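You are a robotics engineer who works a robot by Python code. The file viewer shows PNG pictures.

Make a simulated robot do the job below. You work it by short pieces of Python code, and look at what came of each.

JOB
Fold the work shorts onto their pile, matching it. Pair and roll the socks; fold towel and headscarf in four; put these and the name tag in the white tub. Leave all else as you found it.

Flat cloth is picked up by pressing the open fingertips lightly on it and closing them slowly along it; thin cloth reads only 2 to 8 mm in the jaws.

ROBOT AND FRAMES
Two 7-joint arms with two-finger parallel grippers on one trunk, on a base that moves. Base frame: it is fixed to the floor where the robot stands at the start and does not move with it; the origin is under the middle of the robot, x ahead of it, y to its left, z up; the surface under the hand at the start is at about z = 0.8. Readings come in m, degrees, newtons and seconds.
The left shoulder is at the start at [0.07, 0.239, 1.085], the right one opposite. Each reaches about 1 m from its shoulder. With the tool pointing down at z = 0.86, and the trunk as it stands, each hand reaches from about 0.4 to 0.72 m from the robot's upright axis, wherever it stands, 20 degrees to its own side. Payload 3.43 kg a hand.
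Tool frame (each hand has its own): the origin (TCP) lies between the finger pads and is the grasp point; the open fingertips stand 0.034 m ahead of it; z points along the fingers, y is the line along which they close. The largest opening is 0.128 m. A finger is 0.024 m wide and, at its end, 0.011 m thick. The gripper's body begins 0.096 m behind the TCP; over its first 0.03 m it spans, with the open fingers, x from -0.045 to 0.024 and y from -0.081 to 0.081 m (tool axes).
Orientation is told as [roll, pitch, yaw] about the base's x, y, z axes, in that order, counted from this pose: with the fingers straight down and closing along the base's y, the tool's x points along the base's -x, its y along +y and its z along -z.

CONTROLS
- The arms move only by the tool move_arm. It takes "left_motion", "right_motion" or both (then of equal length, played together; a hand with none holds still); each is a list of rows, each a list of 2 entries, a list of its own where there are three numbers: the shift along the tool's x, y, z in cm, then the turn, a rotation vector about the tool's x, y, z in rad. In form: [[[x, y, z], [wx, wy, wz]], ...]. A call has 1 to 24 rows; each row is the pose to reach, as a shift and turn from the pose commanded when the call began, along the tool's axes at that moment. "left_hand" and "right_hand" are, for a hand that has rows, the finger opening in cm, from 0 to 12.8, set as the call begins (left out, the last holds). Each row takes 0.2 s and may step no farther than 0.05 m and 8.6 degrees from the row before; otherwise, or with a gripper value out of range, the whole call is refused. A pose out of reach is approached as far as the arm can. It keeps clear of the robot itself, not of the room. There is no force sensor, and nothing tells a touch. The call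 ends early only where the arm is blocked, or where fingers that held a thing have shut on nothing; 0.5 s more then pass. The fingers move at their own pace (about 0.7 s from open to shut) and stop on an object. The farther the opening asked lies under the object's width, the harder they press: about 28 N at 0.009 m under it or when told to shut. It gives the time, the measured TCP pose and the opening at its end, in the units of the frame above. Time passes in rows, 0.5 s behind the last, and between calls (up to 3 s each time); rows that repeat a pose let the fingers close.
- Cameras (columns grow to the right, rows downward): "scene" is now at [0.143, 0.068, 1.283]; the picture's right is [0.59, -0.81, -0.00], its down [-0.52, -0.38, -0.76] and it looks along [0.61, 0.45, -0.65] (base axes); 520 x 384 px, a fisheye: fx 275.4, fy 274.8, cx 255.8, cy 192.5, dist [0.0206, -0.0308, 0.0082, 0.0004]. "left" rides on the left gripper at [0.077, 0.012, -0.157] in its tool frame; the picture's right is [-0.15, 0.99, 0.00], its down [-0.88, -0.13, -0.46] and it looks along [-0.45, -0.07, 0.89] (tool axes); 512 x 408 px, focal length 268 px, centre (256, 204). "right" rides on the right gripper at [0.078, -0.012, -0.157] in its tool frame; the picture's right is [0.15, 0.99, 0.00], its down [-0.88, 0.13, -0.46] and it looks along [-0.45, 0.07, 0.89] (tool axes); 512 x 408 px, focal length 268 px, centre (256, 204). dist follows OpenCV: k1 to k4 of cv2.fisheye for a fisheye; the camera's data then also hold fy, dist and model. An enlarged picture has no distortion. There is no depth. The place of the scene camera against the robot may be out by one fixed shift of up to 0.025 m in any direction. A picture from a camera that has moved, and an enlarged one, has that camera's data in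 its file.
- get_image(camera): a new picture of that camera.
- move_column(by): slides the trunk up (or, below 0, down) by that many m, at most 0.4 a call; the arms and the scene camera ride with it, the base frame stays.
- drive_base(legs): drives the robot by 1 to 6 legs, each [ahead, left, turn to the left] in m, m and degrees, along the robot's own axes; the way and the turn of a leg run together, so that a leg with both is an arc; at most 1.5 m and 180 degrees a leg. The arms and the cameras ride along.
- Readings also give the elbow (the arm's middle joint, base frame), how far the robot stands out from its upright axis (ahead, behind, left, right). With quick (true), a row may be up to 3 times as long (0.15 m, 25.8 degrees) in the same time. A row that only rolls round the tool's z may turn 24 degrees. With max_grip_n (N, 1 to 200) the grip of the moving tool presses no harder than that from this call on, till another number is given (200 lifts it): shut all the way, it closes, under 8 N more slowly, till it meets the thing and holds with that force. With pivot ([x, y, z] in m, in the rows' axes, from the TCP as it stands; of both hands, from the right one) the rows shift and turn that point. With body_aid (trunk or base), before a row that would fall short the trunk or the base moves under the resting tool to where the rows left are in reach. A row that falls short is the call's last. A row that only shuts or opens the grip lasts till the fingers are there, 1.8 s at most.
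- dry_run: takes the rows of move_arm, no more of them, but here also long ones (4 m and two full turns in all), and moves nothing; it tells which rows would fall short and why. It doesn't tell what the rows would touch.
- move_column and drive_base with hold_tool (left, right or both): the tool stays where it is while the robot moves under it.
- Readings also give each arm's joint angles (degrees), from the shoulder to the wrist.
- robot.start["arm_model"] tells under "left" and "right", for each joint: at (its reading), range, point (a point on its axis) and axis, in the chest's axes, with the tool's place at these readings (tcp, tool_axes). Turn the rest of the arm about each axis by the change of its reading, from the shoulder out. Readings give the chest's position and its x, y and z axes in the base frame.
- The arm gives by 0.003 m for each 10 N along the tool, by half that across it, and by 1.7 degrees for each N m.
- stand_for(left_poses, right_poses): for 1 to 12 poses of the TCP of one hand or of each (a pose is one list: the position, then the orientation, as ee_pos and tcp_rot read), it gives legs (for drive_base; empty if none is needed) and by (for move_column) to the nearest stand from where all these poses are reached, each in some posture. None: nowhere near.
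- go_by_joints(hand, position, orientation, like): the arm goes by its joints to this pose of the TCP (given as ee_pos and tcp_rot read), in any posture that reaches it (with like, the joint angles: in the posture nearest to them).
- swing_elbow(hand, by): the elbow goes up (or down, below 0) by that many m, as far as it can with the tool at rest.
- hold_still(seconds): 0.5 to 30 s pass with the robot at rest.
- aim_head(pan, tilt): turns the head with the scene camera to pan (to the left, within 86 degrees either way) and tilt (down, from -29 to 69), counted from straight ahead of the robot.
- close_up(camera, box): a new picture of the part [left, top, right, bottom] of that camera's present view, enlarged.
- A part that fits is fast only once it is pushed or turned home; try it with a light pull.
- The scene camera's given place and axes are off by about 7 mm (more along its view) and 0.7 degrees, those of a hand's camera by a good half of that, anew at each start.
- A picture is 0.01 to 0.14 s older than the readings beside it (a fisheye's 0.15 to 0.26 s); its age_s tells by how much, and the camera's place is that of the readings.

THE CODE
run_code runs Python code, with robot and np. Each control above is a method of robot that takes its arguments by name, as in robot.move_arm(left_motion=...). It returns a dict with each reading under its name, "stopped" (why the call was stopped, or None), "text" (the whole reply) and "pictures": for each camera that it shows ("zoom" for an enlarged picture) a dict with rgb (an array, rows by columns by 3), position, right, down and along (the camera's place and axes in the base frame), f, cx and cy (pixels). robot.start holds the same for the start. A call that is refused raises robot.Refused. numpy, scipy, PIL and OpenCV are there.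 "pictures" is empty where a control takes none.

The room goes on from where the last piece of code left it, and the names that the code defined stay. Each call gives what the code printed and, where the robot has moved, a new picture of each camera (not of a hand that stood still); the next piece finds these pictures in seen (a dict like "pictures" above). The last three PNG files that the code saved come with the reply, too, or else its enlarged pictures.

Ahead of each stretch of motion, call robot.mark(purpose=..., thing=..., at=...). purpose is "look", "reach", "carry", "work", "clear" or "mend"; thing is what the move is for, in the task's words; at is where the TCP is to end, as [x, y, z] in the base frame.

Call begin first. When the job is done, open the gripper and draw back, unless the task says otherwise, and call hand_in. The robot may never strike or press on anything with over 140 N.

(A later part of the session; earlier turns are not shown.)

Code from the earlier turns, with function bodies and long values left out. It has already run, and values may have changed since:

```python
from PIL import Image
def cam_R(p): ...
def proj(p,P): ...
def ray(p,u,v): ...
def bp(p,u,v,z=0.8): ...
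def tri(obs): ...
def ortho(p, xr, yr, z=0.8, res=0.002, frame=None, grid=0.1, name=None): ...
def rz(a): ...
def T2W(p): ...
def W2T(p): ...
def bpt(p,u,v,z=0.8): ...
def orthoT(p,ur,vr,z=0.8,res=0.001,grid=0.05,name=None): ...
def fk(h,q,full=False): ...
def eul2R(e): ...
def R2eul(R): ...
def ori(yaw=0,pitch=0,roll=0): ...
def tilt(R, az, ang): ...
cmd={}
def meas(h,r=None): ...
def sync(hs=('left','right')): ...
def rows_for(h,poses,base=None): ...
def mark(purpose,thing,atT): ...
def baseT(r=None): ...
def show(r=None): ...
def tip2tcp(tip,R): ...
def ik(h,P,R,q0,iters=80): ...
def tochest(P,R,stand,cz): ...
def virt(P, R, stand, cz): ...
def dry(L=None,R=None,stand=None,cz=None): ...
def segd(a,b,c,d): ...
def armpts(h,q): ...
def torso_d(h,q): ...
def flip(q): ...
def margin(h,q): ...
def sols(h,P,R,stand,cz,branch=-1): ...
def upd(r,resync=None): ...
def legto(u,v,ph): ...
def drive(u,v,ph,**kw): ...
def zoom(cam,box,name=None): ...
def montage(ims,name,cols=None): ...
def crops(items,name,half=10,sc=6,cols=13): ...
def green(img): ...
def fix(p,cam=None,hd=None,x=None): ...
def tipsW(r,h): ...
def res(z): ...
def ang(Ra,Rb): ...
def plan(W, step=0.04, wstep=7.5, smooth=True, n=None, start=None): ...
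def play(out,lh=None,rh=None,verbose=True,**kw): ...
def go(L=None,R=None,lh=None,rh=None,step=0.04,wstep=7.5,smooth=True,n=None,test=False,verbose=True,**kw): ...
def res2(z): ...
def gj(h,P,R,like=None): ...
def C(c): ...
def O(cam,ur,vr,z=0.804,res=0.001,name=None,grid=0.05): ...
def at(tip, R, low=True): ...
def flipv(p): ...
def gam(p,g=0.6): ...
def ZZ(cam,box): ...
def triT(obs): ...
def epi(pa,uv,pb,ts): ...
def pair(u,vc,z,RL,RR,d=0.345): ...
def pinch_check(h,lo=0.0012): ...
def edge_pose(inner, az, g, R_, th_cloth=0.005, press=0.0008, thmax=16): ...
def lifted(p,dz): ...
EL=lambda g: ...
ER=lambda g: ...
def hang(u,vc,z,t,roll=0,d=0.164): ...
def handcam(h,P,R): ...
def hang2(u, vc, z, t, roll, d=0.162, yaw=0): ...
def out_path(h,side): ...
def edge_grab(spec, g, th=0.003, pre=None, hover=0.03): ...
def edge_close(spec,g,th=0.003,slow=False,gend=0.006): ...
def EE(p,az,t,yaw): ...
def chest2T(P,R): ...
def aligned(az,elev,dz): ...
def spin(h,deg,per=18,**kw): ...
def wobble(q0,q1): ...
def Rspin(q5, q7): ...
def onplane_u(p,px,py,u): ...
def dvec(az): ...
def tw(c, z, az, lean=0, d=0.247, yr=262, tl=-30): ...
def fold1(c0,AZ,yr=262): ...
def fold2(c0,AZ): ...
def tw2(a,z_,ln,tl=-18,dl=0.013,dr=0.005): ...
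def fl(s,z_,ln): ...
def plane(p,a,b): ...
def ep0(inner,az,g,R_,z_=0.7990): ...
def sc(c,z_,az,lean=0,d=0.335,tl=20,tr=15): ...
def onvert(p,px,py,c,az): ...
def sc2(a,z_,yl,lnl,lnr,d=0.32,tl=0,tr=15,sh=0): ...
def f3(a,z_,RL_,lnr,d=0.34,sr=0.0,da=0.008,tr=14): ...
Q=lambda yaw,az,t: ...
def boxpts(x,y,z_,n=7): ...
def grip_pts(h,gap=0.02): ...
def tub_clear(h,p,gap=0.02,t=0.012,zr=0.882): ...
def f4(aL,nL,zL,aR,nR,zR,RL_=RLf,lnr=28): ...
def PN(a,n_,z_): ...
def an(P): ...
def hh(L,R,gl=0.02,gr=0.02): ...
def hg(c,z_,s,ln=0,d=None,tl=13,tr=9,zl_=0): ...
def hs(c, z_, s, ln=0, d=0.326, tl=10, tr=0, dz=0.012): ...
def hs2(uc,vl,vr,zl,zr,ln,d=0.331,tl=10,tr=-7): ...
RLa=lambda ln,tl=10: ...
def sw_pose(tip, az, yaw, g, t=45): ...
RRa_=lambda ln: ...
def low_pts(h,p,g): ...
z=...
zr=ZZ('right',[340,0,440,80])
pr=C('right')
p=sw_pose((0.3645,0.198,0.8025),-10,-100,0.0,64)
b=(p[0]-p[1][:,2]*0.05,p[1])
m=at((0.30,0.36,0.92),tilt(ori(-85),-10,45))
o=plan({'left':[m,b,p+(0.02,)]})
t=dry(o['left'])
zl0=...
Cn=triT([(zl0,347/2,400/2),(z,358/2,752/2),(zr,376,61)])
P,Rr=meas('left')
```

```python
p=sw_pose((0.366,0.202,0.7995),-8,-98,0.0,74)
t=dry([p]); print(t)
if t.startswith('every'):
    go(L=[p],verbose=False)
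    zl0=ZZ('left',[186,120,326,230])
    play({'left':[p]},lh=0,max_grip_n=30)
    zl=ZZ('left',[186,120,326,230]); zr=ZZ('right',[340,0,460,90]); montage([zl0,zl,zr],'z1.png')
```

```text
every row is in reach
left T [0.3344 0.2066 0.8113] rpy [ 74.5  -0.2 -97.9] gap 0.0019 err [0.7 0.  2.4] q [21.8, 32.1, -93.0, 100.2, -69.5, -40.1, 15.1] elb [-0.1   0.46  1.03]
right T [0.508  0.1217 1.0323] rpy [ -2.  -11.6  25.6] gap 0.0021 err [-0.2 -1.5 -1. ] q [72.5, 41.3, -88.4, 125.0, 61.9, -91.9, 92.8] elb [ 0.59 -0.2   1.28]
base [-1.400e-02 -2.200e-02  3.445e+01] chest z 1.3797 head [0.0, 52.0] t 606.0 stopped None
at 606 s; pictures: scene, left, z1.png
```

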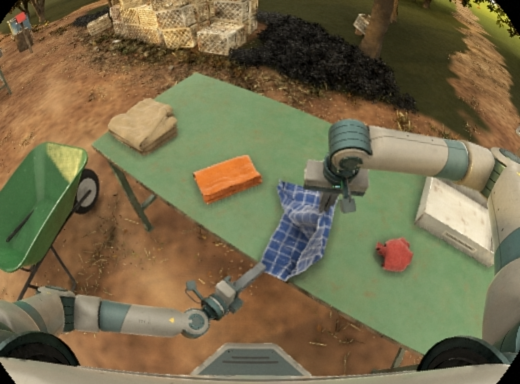

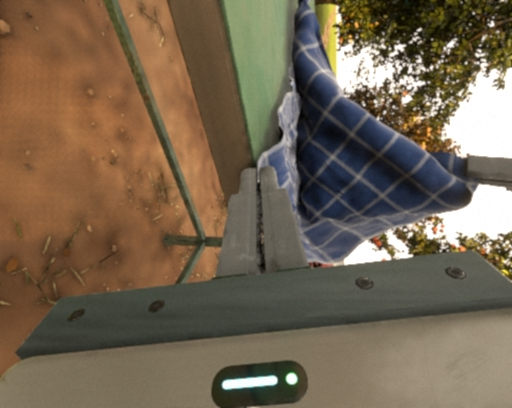

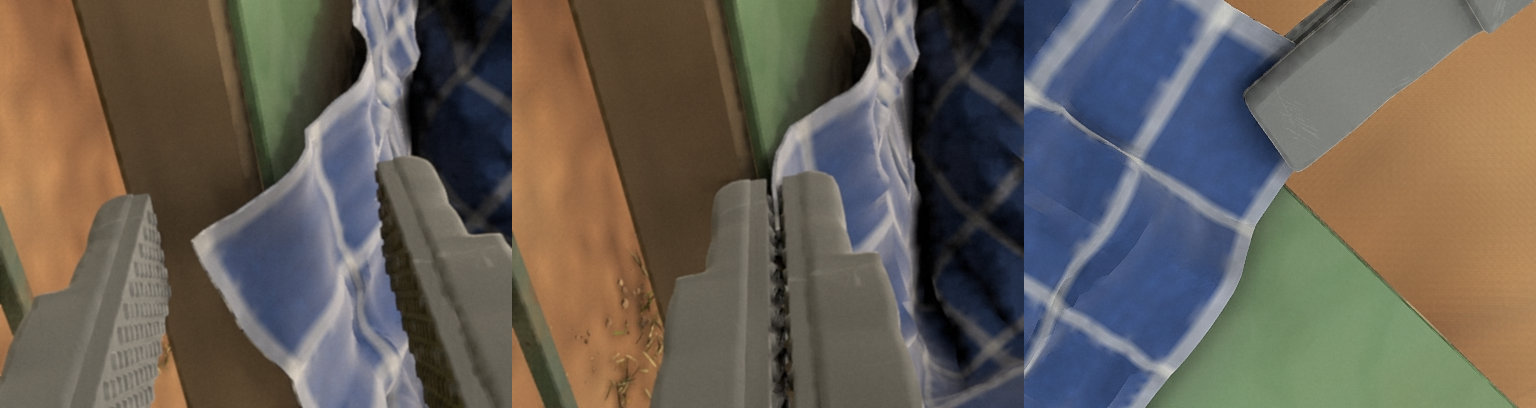

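```python
def zc(v_,z_,ln=0,d=0.358,uL=0.362,tl=8,tr=10,dv=0,dzl=0):
    return at((uL,v_+dv,z_+dzl),tilt(tilt(ori(0),0,tl),90,ln)),at((uL+d,v_,z_),tilt(tilt(ori(0),0,tr),90,ln))
top=zc(0.10,1.165)
Ls=[sw_pose((0.363,0.202,0.83),-8,-96,0.0,66),at((0.365,0.20,0.93),tilt(ori(-70),0,40)),at((0.365,0.16,1.06),tilt(ori(-30),0,18)),top[0]]
Rs=[cmd['right'],at((0.57,0.115,1.03),tilt(ori(15),10,11)),at((0.665,0.11,1.10),tilt(ori(5),0,10)),top[1]]
o=plan({'left':Ls,'right':Rs},0.035,8); print(len(o['left']),max(np.linalg.norm(a[0]+0.034*a[1][:,2]-b[0]-0.034*b[1][:,2]) for a,b in zip(o['left'],o['right'])))
t=dry(o['left'],o['right']); print(t)
rows=[zc(*a) for a in((0.09,1.22,0),(0.095,1.195,0),(0.165,1.175,3),(0.23,1.13,6),(0.285,1.07,9),(0.315,1.02,11),(0.33,0.99,12),(0.25,0.93,25),(0.16,0.85,36),(0.135,0.815,40),(0.11,0.82,40))]
for cz in(1.44,1.38): print(cz,dry([x[0] for x in rows],[x[1] for x in rows],baseT(),cz)[:400])
```

```text
16 0.35800000000000004
every row is in reach
1.44 left hand would fall short: row 11 (row 11: the arm would meet the robot's body; short by 0.017 m and 0.0 degrees; the last pose is in reach with the trunk moved by -0.15 m; with body_aid the robot looks for a place from which the rows are in reach)
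1.38 every row is in reach
at 606 s; pictures: scene
```

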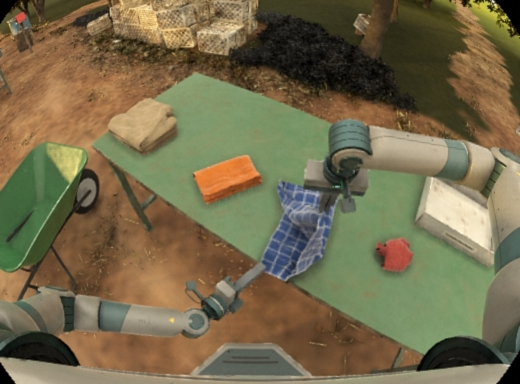

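```python
top=zc(0.10,1.225)
Ls=[sw_pose((0.363,0.202,0.83),-8,-96,0.0,66),at((0.365,0.20,0.94),tilt(ori(-70),0,40)),at((0.365,0.16,1.09),tilt(ori(-30),0,18)),top[0]]
Rs=[cmd['right'],at((0.57,0.12,1.04),tilt(ori(15),10,11)),at((0.665,0.115,1.13),tilt(ori(5),0,10)),top[1]]
o=plan({'left':Ls,'right':Rs},0.035,8); t=dry(o['left'],o['right']); print(t)
if t.startswith('every'):
    mark('mend','headscarf',top[0][0])
    play(o)
    z=ZZ('scene',[200,80,420,320]); Image.fromarray(z['rgb']).resize((1040,1040),Image.LANCZOS).save('z1.png')
```

```text
every row is in reach
left T [0.3571 0.0998 1.2581] rpy [-0.  -8.  -0.2] gap 0.0019 err [-0.2 -0.2 -0.6] q [90.4, -2.3, -70.7, 119.8, 91.6, -106.1, 86.4] elb [0.28 0.42 1.39]
right T [0.7147 0.0981 1.2569] rpy [  0.1 -10.   -0.1] gap 0.0021 err [ 0.6 -1.9 -1.6] q [93.0, 44.9, -77.0, 93.5, 82.6, -103.5, 81.4] elb [ 0.6  -0.22  1.4 ]
base [-1.400e-02 -2.200e-02  3.445e+01] chest z 1.3793 head [0.0, 52.0] t 610.6 stopped None
at 611 s; pictures: scene, right, left, z1.png
```

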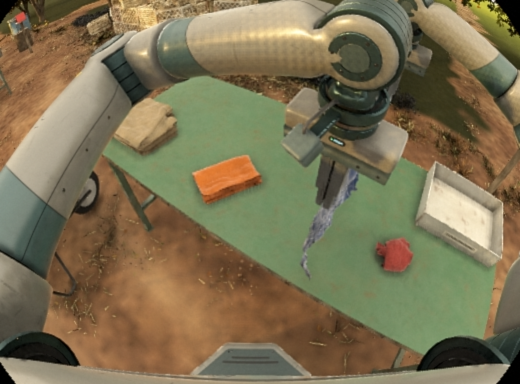

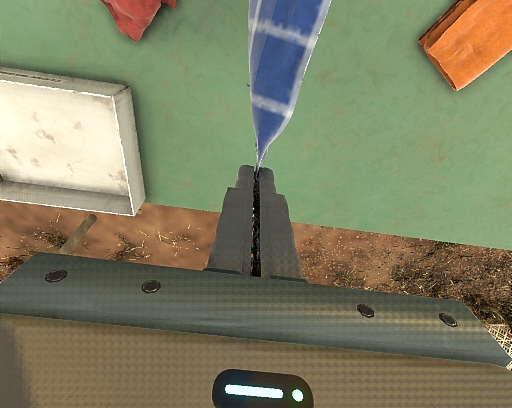

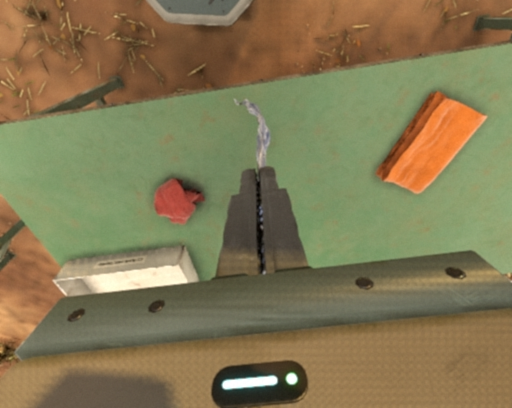

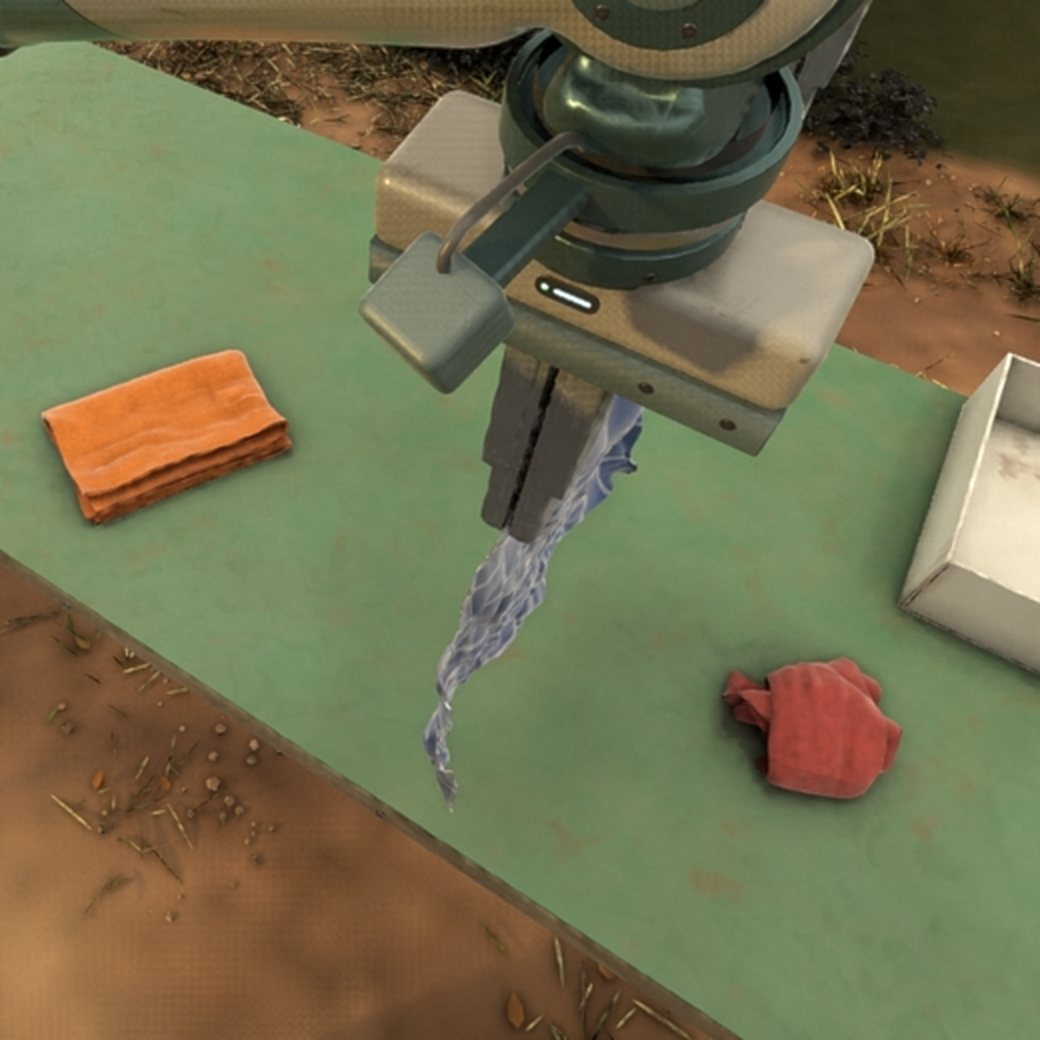

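```python
print('A',triT([(z,450/2,812/2),(C('left'),235,101)]))
zr=ZZ('right',[180,0,360,190]); zl=ZZ('left',[196,80,326,200]); zs=ZZ('scene',[290,150,370,280]); montage([zr,zl,zs],'z1.png')
```

```text
A (array([0.3779, 0.0676, 0.8819]), 3.8)
at 613 s; pictures: z1.png
```

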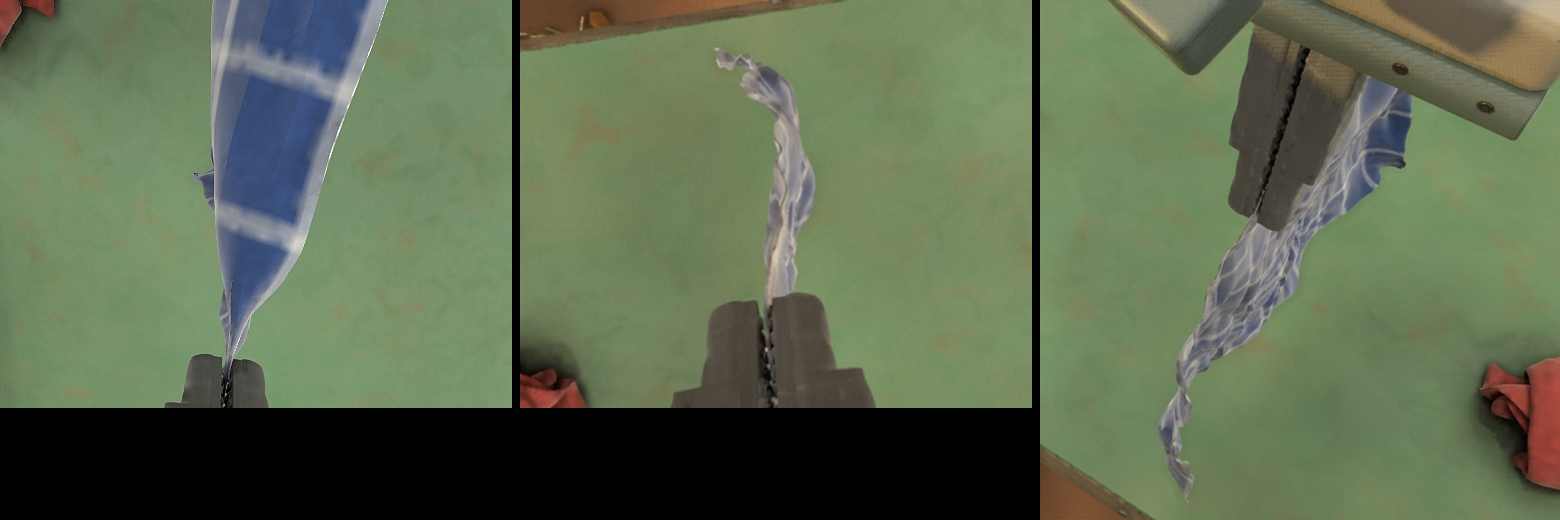

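```python
show()
p=robot.get_image(camera='scene')
from PIL import Image
Image.fromarray(p['pictures']['scene']['rgb']).resize((1040,768)).save('z1.png')
```

```text
left T [0.3571 0.0998 1.2581] rpy [-0.  -8.  -0.2] gap 0.0019 err [-0.2 -0.2 -0.6] q [90.4, -2.3, -70.7, 119.8, 91.6, -106.1, 86.4] elb [0.28 0.42 1.39]
right T [0.7147 0.0981 1.2569] rpy [  0.1 -10.   -0.1] gap 0.0021 err [ 0.6 -1.9 -1.6] q [93.0, 44.9, -77.0, 93.5, 82.6, -103.5, 81.4] elb [ 0.6  -0.22  1.4 ]
base [-1.400e-02 -2.200e-02  3.445e+01] chest z 1.3793 head [0.0, 52.0] t 610.6 stopped None
at 613 s; pictures: z1.png
```

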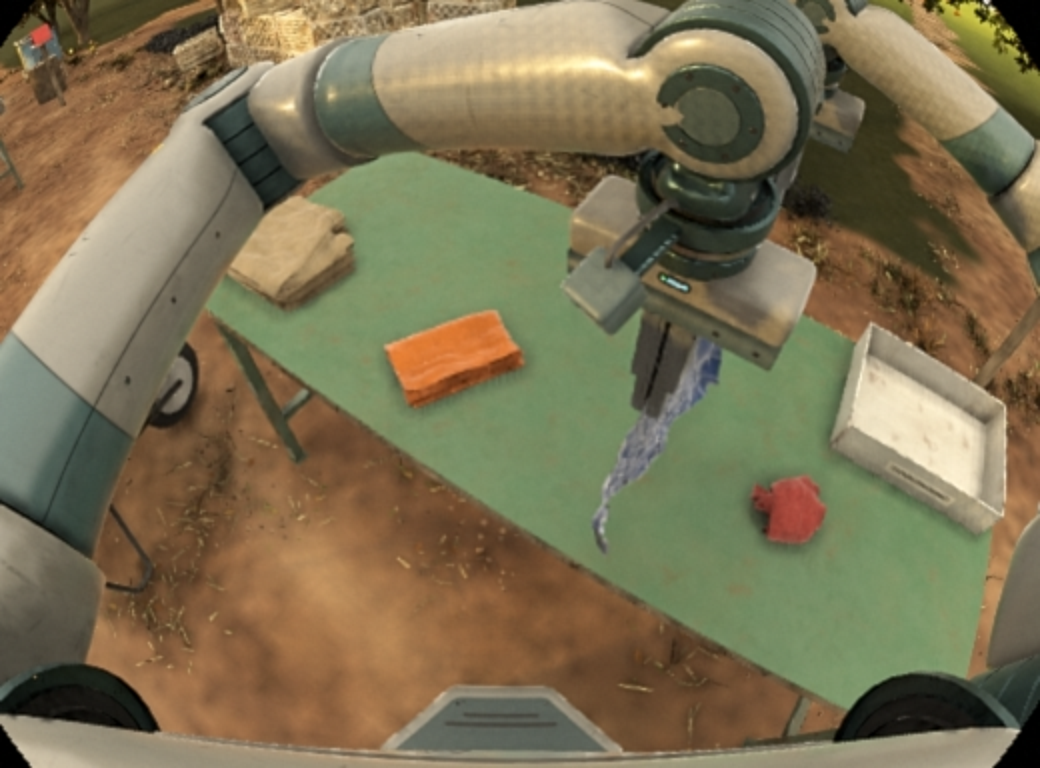

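```python
mark('work','headscarf',(0.362,0.33,1.015))
a,b=zc(0.09,1.175)
go(L=[a],R=[b],step=0.03,verbose=False)
seq=[(0.165,1.155,3),(0.23,1.11,6),(0.285,1.055,9),(0.315,1.01,11),(0.33,0.985,12)]
rows=[zc(*s) for s in seq]
play({'left':[r[0] for r in rows],'right':[r[1] for r in rows]},quick=True)
```

```text
left T [0.3576 0.3229 1.0177] rpy [12.1 -7.6 -1.6] gap 0.0019 err [ 0.4 -0.1 -0.2] q [79.5, 23.4, -100.2, 120.7, 61.8, -90.3, 64.4] elb [0.15 0.56 1.3 ]
right T [0.7134 0.3228 1.0174] rpy [12.3 -9.8 -2.2] gap 0.0021 err [-0.7 -0.2 -0.4] q [74.3, 20.8, -80.6, 65.6, 67.1, -73.4, 81.1] elb [ 0.57 -0.05  1.27]
base [-1.400e-02 -2.200e-02  3.445e+01] chest z 1.379 head [0.0, 52.0] t 616.6 stopped None
at 617 s; pictures: scene, right, left
```

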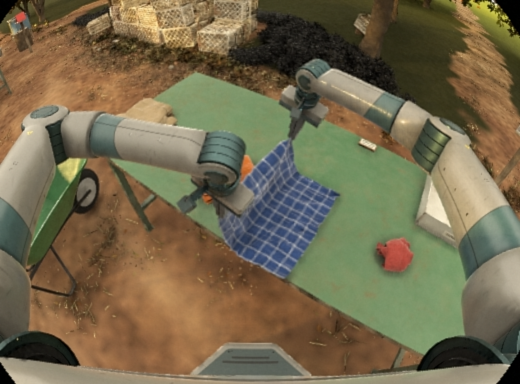

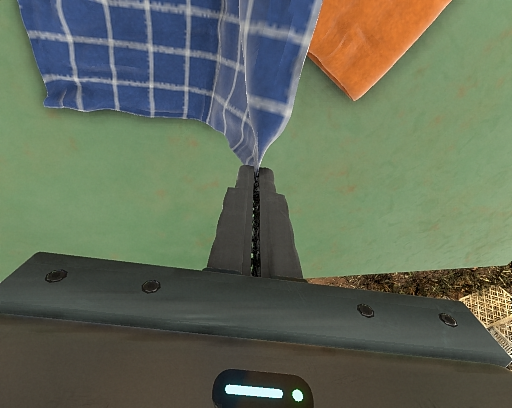

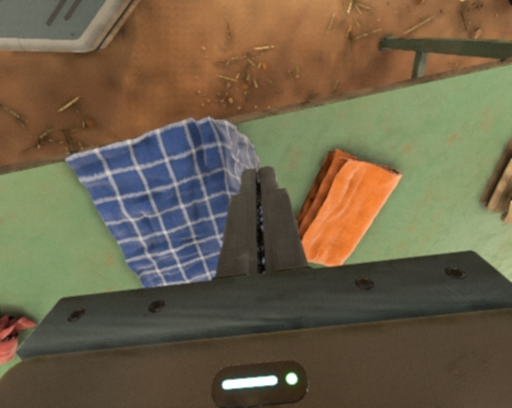

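```python
ps=ZZ('scene',[200,130,360,290])
a=orthoT(ps,(0.30,0.80),(0.02,0.44),0.803,0.0006)
b=orthoT(C('left'),(0.30,0.80),(0.02,0.44),0.803,0.0006)
c=orthoT(C('right'),(0.30,0.80),(0.02,0.44),0.803,0.0006)
montage([a,b,c],'z1.png')
Image.fromarray(ps['rgb']).save('z2.png')
```

```text
at 617 s; pictures: z2.png
```

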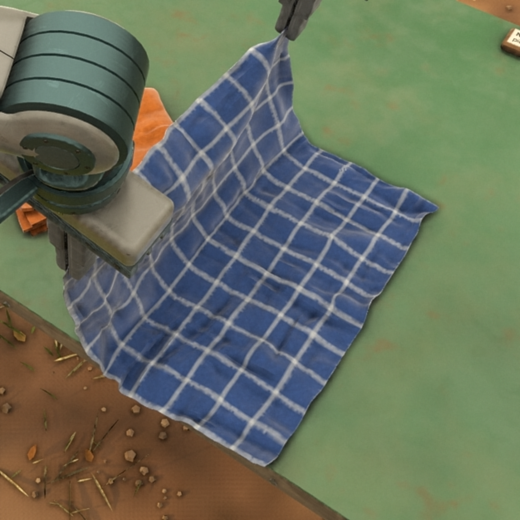

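View /tmp/z1.png

```text
The path /tmp/z1.png does not exist. Please provide a valid path.
```

```python
import os; print(os.getcwd(), os.path.exists('z1.png'))
print('scene far',bpt(ps,438,209,0.805),'near',bpt(ps,265,464,0.803))
print('left near',bpt(C('left'),66,159,0.803),'right far',bpt(C('right'),43,106,0.805))
print('tri far',triT([(ps,438,209),(C('right'),43,106)]),'tri near',triT([(ps,265,464),(C('left'),66,159)]))
M=Image.open('z1.png'); print(M.size); M.resize((M.width*3//4,M.height*3//4)).save('z1.png')
```

```text
/workdir/runs/start0 True
scene far [0.74956474 0.1219399  0.805     ] near [0.38180624 0.13304651 0.803     ]
left near [0.36968229 0.12265784 0.803     ] right far [0.74086791 0.11819587 0.805     ]
tri far (array([0.7383, 0.122 , 0.816 ]), 1.5) tri near (array([0.3691, 0.1313, 0.8229]), 5.1)
(2100, 834)
at 617 s; pictures: z1.png
```

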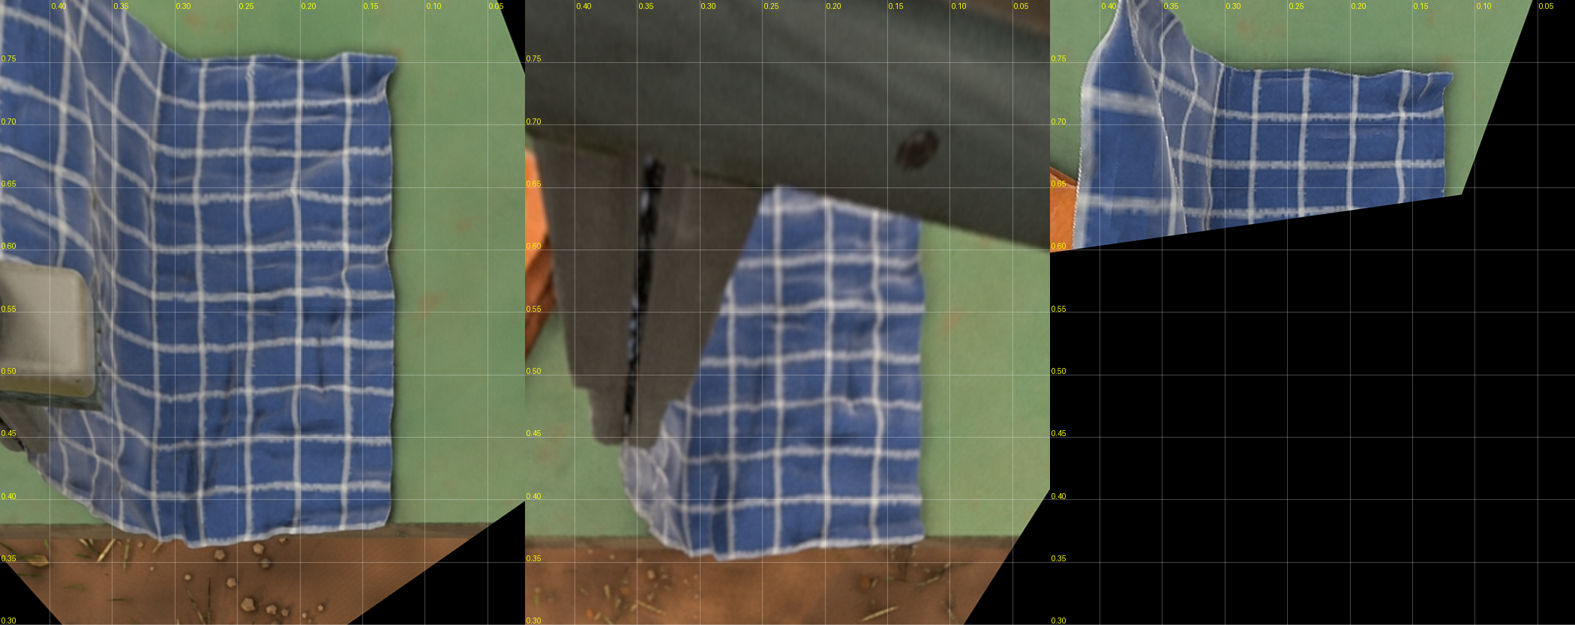

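```python
seq=[(0.262,0.962,20,0.366),(0.195,0.922,30,0.370),(0.158,0.873,36,0.373),(0.142,0.835,39,0.374),(0.136,0.817,40,0.374)]
ws=[zc(v_,z_,ln,uL=uL) for v_,z_,ln,uL in seq]
Lw=[w[0] for w in ws]; Rw=[w[1] for w in ws]
Lw[-1]=Lw[-1]+(0.012,); Rw[-1]=Rw[-1]+(0.012,)
go(L=Lw,R=Rw,step=0.03,test=True)
mark('work','headscarf',ws[-1][0][0])
go(L=Lw,R=Rw,step=0.03)
ps=ZZ('scene',[200,130,360,290]); Image.fromarray(ps['rgb']).save('z2.png')
```

```text
11 rows: every row is in reach
left T [0.3694 0.1139 0.843 ] rpy [40.4 -6.  -5.2] gap 0.0019 err [ 0.1 -0.5  0.2] q [61.4, -20.8, -125.4, 84.5, 51.4, -104.9, 83.0] elb [0.28 0.26 1.18]
right T [0.7257 0.114  0.8421] rpy [40.4 -7.6 -6.6] gap 0.0021 err [-0.4 -0.4 -0.5] q [45.2, 48.8, -74.0, 78.8, 77.2, -26.3, 60.3] elb [ 0.53 -0.3   1.17]
base [-1.400e-02 -2.200e-02  3.445e+01] chest z 1.3791 head [0.0, 52.0] t 620.0 stopped None
at 620 s; pictures: scene, right, left, z2.png
```

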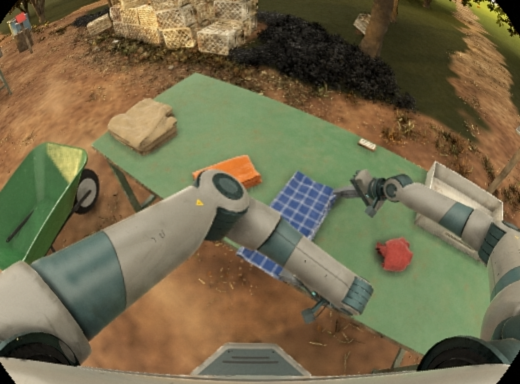

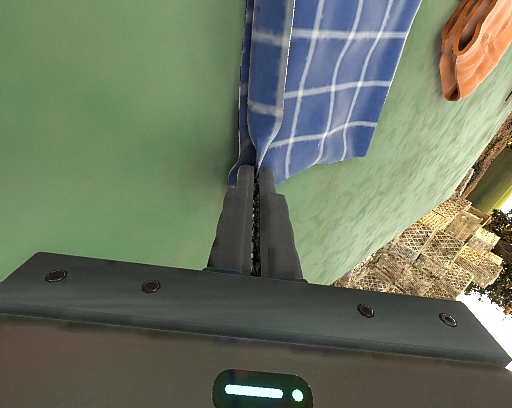

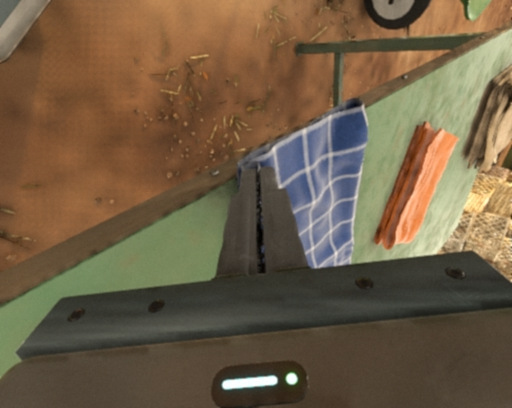

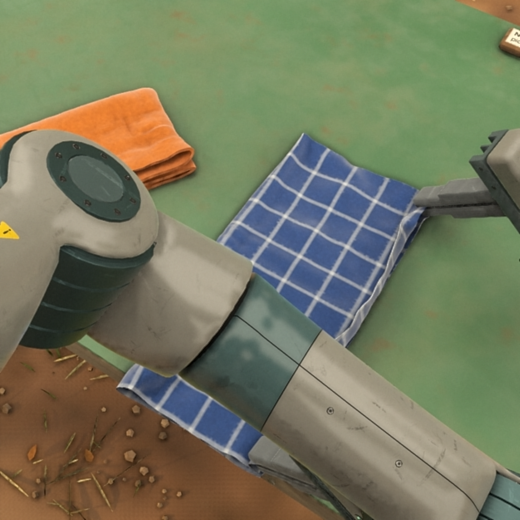

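```python
p1=ZZ('right',[170,0,370,200]); p2=ZZ('left',[200,80,380,260]); p3=ZZ('scene',[290,170,360,250])
montage([p1,p2,p3],'z1.png')
a=orthoT(ps,(0.30,0.80),(0.02,0.44),0.806,0.0006); a.save('z2.png')
```

```text
at 620 s; pictures: z1.png, z2.png
```

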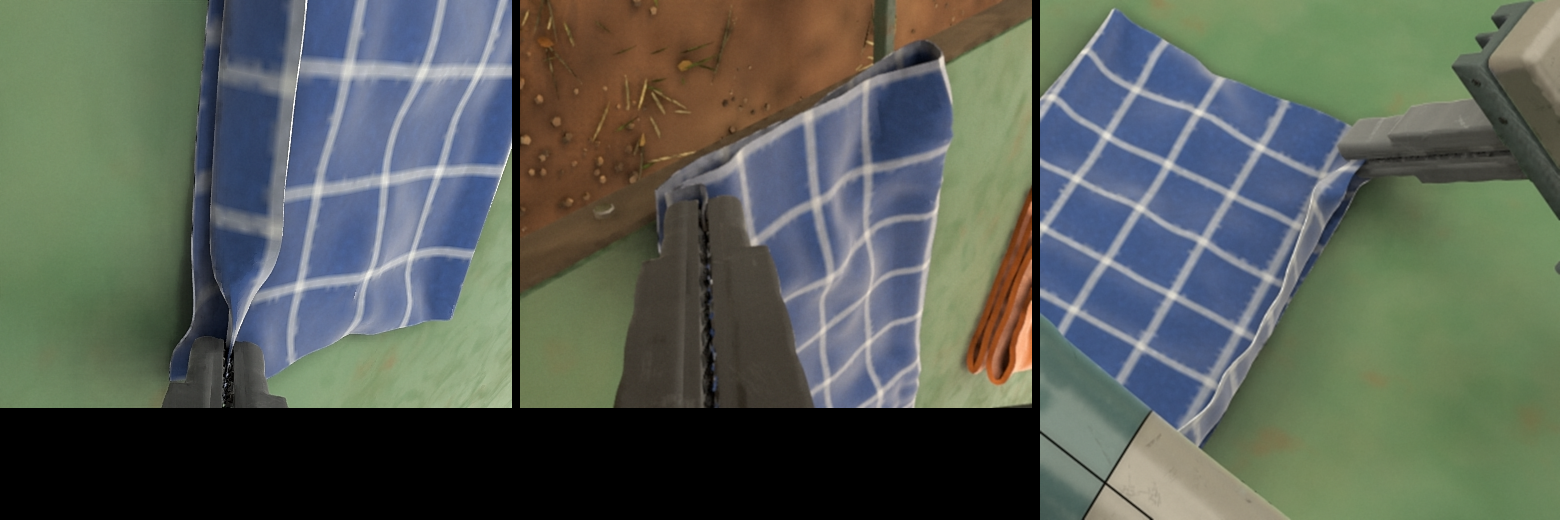

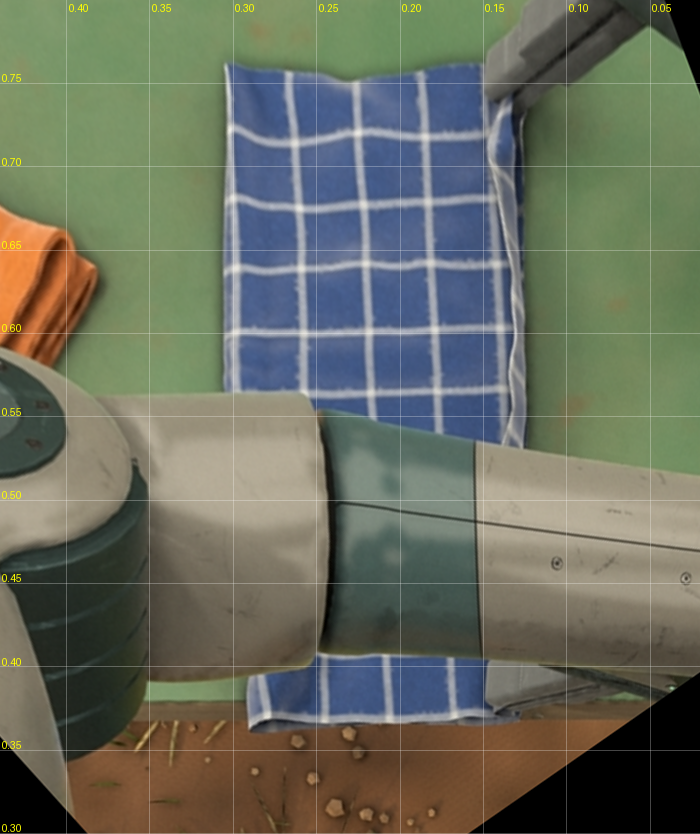

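```python
seq=[(0.19,0.90,38,0.012,-0.006),(0.248,0.945,34,0.012,-0.010),(0.195,0.912,42,0.013,-0.008),(0.162,0.862,47,0.014,-0.004),(0.151,0.832,50,0.014,0),(0.148,0.817,50,0.014,0)]
ws=[zc(v_,z_,ln,uL=0.371,d=0.360,dv=dv,dzl=dz,tl=10,tr=6) for v_,z_,ln,dv,dz in seq]
Lw=[w[0] for w in ws]; Rw=[w[1] for w in ws]
Lw[-1]=Lw[-1]+(0.012,); Rw[-1]=Rw[-1]+(0.012,)
go(L=Lw,R=Rw,step=0.03,test=True)
X=grip_pts('right',0.01)@ws[-1][1][1].T+ws[-1][1][0]
print('low',X[:,2].min(), 'near sock', X[(X[:,1]<0.0)&(X[:,0]<0.72)][:,2].min())
X=grip_pts('left',0.01)@ws[-1][0][1].T+ws[-1][0][0]; print('low',X[:,2].min())
```

```text
13 rows: every row is in reach
low 0.80393701369752 near sock 0.832975160051057
low 0.8034038621455089
at 620 s; pictures: scene
```

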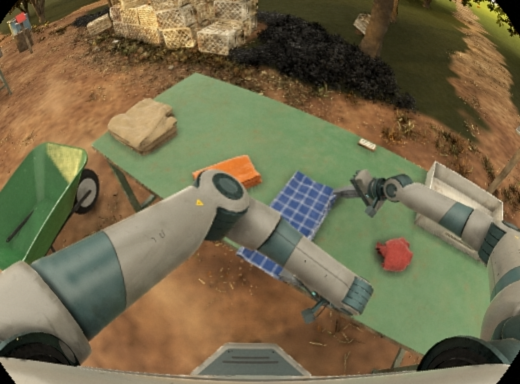

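```python
pz=ZZ('scene',[330,180,450,300])
a=orthoT(pz,(0.52,0.82),(-0.22,0.12),0.83,0.0006); a.save('z1.png')
X=grip_pts('right',0.01)@ws[-1][1][1].T+ws[-1][1][0]
for vv in(0.0,-0.02,-0.04,-0.06,-0.08):
    m=(X[:,1]<vv); k=X[m][:,2].argmin(); m2=m&(X[:,2]<0.865); print(vv,X[m][k].round(3), X[m2][:,0].min().round(3) if m2.any() else None)
```

```text
0.0 [ 0.688 -0.003  0.833] 0.683
-0.02 [ 0.732 -0.02   0.847] 0.683
-0.04 [ 0.739 -0.041  0.864] 0.739
-0.06 [ 0.736 -0.06   0.881] None
-0.08 [ 0.651 -0.1    0.96 ] None
at 620 s; pictures: z1.png
```

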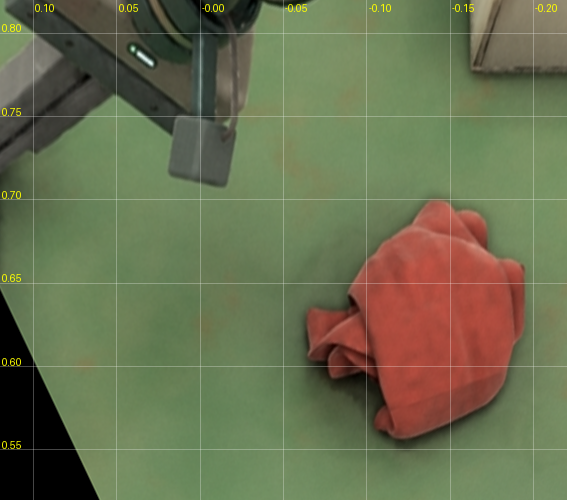

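```python
seq[-1]=(0.148,0.820,50,0.014,0)
ws=[zc(v_,z_,ln,uL=0.371,d=0.360,dv=dv,dzl=dz,tl=10,tr=6) for v_,z_,ln,dv,dz in seq]
Lw=[w[0] for w in ws]; Rw=[w[1] for w in ws]
Lw[-1]=Lw[-1]+(0.012,); Rw[-1]=Rw[-1]+(0.012,)
mark('work','headscarf',ws[-1][0][0])
go(L=Lw,R=Rw,step=0.035)
ps=ZZ('scene',[200,130,360,290])
p1=ZZ('right',[170,0,370,200]); p2=ZZ('left',[200,80,380,260])
montage([p1,p2,ps],'z1.png')
a=orthoT(ps,(0.30,0.80),(0.02,0.44),0.806,0.0006); a.save('z2.png')
```

```text
left T [0.3655 0.1359 0.8418] rpy [50.5 -6.4 -7.9] gap 0.0019 err [ 0.4 -0.4  0.3] q [56.6, -20.5, -126.8, 81.2, 43.6, -113.5, 79.5] elb [0.26 0.25 1.15]
right T [0.7274 0.1216 0.8412] rpy [50.3 -3.8 -4.9] gap 0.0021 err [-0.1 -0.5 -0.5] q [37.1, 45.8, -61.0, 71.2, 105.4, -27.7, 26.4] elb [ 0.51 -0.3   1.14]
base [-1.400e-02 -2.200e-02  3.445e+01] chest z 1.3808 head [0.0, 52.0] t 623.7 stopped None
at 624 s; pictures: scene, right, left, z1.png, z2.png
```

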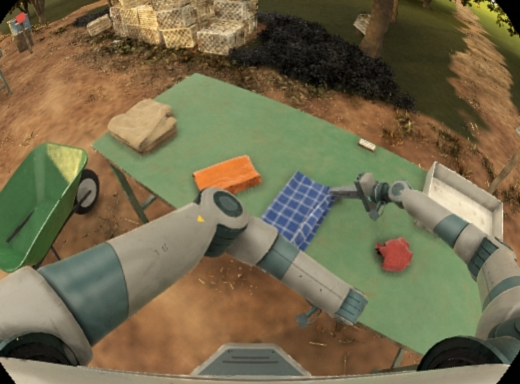

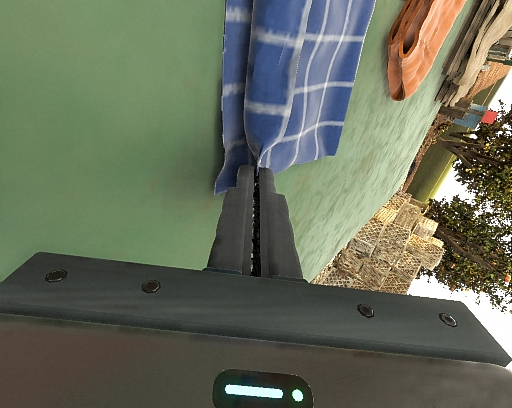

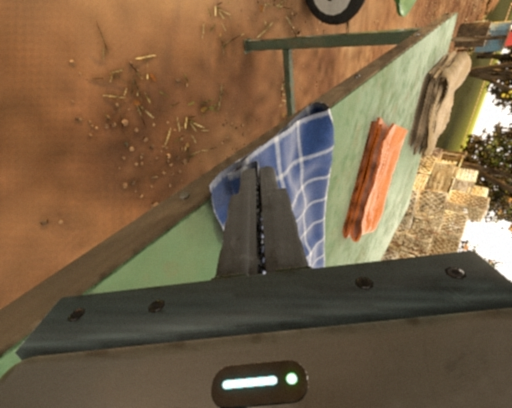

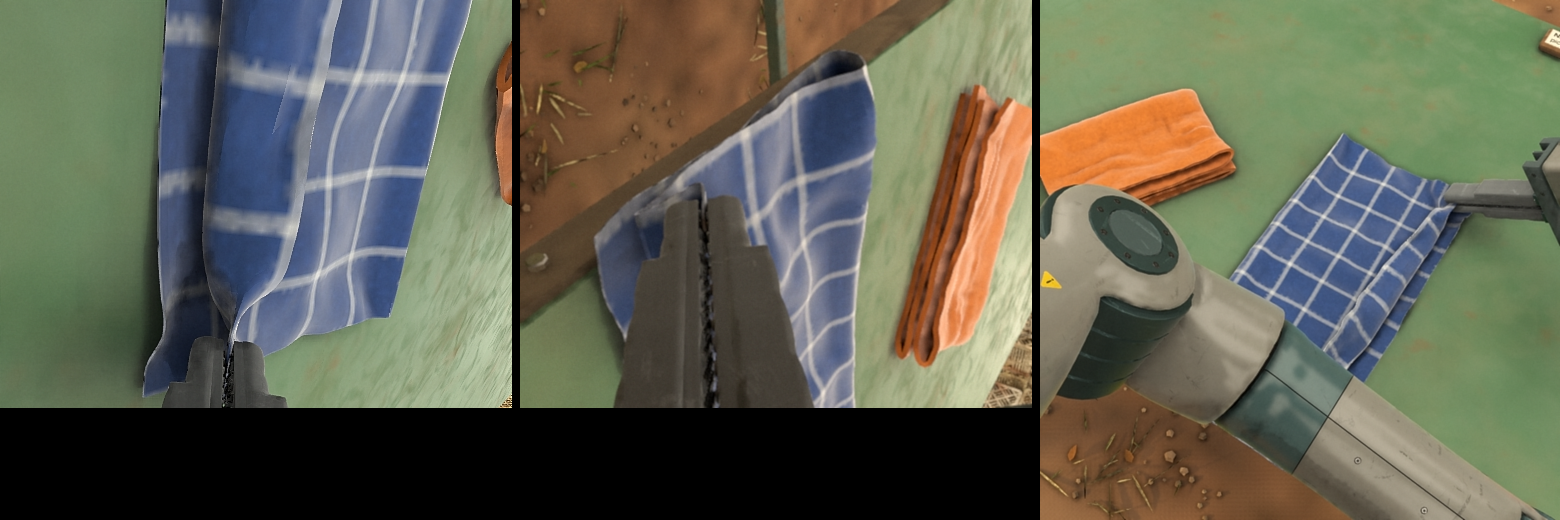

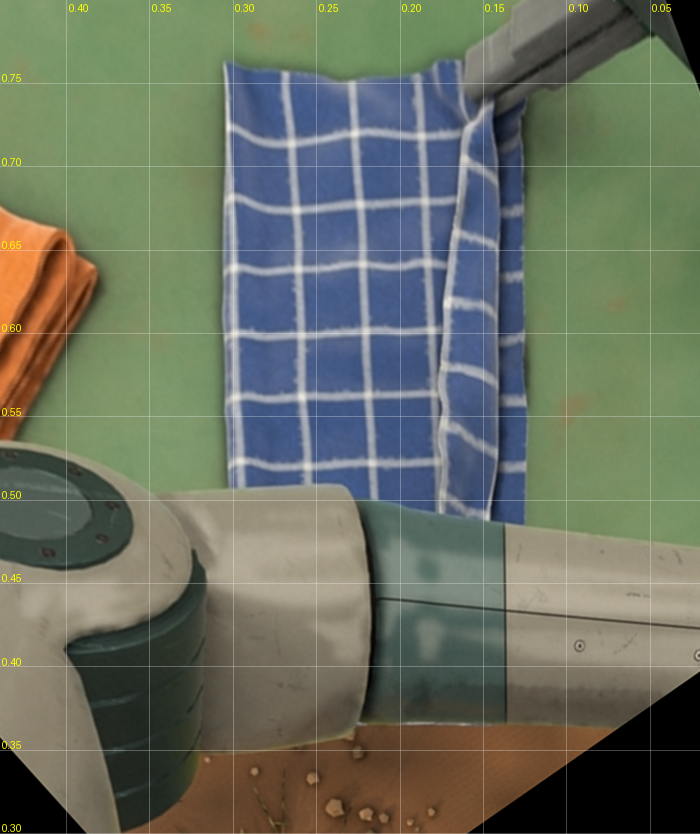

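```python
up=[(0.19,0.915,36),(0.27,0.975,20),(0.335,0.988,10)]
ws=[zc(v_,z_,ln,uL=0.368,d=0.362) for v_,z_,ln in up]
mark('mend','headscarf',ws[-1][0][0])
go(L=[w[0] for w in ws],R=[w[1] for w in ws],step=0.04)
ps=ZZ('scene',[200,130,360,290])
p1=ZZ('right',[100,0,400,240]); p2=ZZ('left',[40,60,340,300])
montage([p1,p2,ps],'z1.png')
```

```text
left T [0.3631 0.3286 1.0217] rpy [10.3 -7.9 -1.5] gap 0.0019 err [-0.2 -0.6  0.5] q [86.5, 23.3, -107.7, 119.6, 65.3, -80.9, 65.6] elb [0.15 0.56 1.35]
right T [0.724  0.3282 1.0225] rpy [10.4 -9.7 -1.5] gap 0.0021 err [-0.1 -1.   1.5] q [76.4, 18.4, -83.4, 60.1, 70.1, -73.2, 78.2] elb [ 0.57 -0.03  1.29]
base [-1.500e-02 -2.200e-02  3.445e+01] chest z 1.382 head [0.0, 52.0] t 626.0 stopped None
at 626 s; pictures: scene, right, left, z1.png
```

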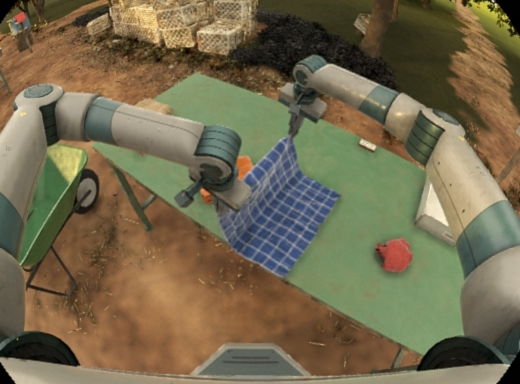

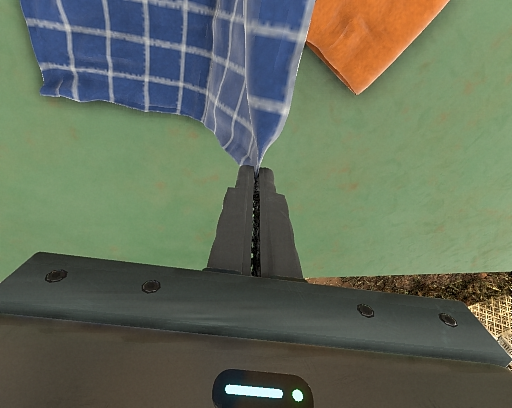

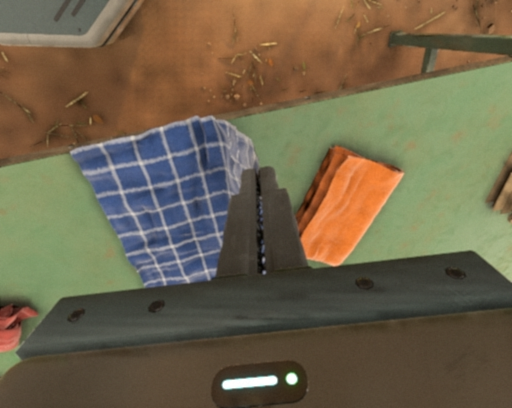

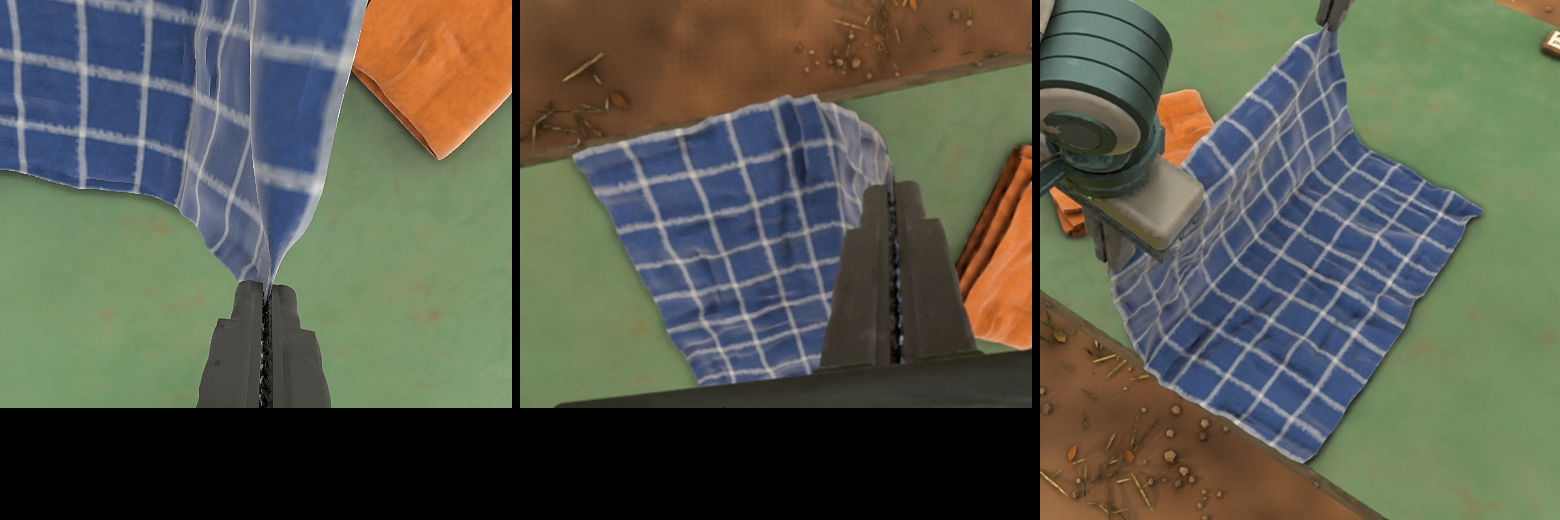

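```python
a,b=zc(0.318,0.978,18,uL=0.366,d=0.372)
mark('work','headscarf',a[0])
go(L=[a],R=[b],step=0.012)
ps=ZZ('scene',[200,130,360,290])
p1=ZZ('right',[100,0,400,240]); p2=ZZ('left',[40,60,340,300])
montage([p1,p2,ps],'z1.png')
```

```text
left T [0.3624 0.3075 1.0106] rpy [18.  -7.6 -2.6] gap 0.0019 err [ 1.1 -0.1  0.6] q [85.7, 16.2, -110.5, 119.6, 61.8, -88.0, 72.5] elb [0.19 0.53 1.34]
right T [0.7319 0.3074 1.0099] rpy [18.3 -9.5 -2.9] gap 0.0021 err [-0.2 -0.2  0.1] q [72.8, 25.2, -80.8, 67.8, 68.8, -65.8, 79.3] elb [ 0.58 -0.09  1.27]
base [-1.400e-02 -2.200e-02  3.445e+01] chest z 1.382 head [0.0, 52.0] t 628.2 stopped None
at 628 s; pictures: scene, right, left, z1.png
```

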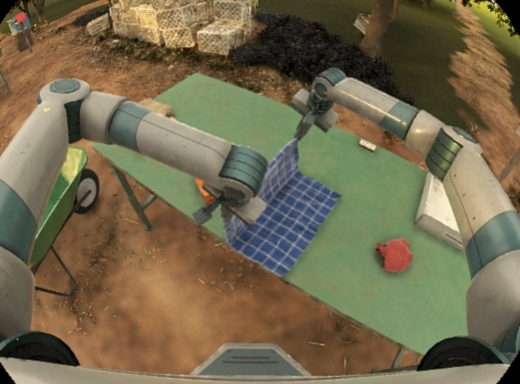

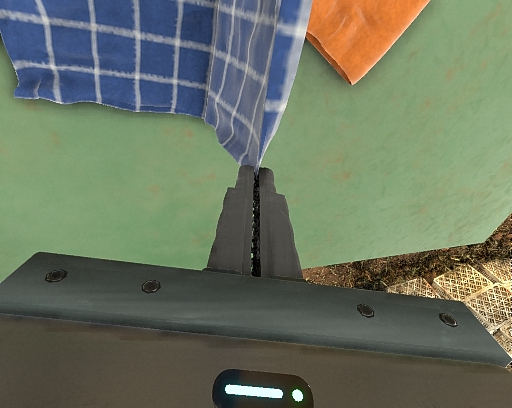

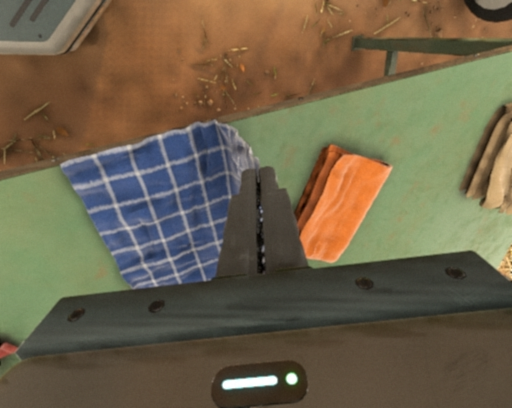

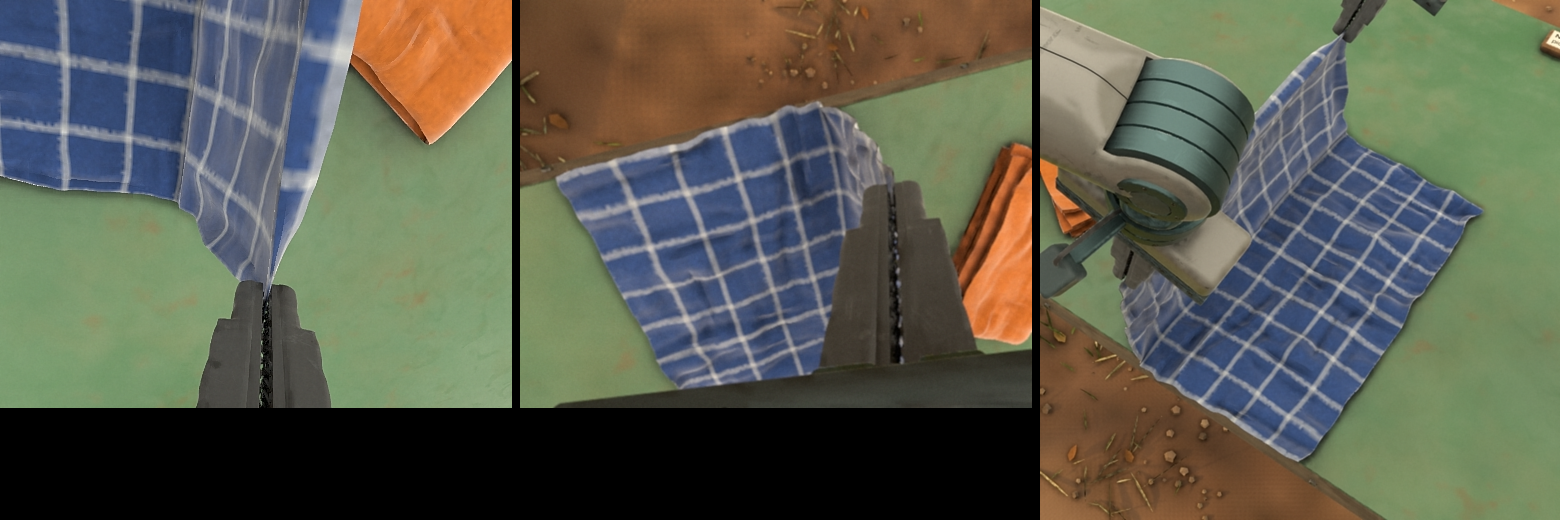

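```python
seq=[(0.27,0.942,29,0.008,0.367),(0.22,0.895,39,0.010,0.368),(0.175,0.852,46,0.010,0.369),(0.144,0.820,48,0.011,0.369)]
ws=[zc(v_,z_,ln,uL=uL,d=0.371,dv=dv) for v_,z_,ln,dv,uL in seq]
Lw=[w[0] for w in ws]; Rw=[w[1] for w in ws]
Lw[-1]=Lw[-1]+(0.018,); Rw[-1]=Rw[-1]+(0.018,)
mark('work','headscarf',ws[-1][0][0])
go(L=Lw,R=Rw,step=0.03)
ps=ZZ('scene',[200,130,360,290])
p1=ZZ('right',[170,0,370,200]); p2=ZZ('left',[200,80,380,260])
montage([p1,p2,ps],'z1.png')
a=orthoT(ps,(0.30,0.80),(0.02,0.44),0.806,0.0006); a.save('z2.png')
```

```text
left T [0.364  0.1301 0.8418] rpy [48.1 -5.4 -6.2] gap 0.0019 err [-0.3  0.1 -0.7] q [56.6, -20.2, -124.9, 81.1, 45.2, -112.7, 79.4] elb [0.26 0.25 1.15]
right T [0.7336 0.1186 0.8417] rpy [48.4 -6.5 -7.4] gap 0.0021 err [-0.5 -0.5 -0.7] q [40.6, 47.6, -68.3, 73.9, 97.5, -21.7, 37.5] elb [ 0.52 -0.3   1.15]
base [-1.400e-02 -2.200e-02  3.445e+01] chest z 1.3809 head [0.0, 52.0] t 632.5 stopped None
at 633 s; pictures: scene, right, left, z1.png, z2.png
```

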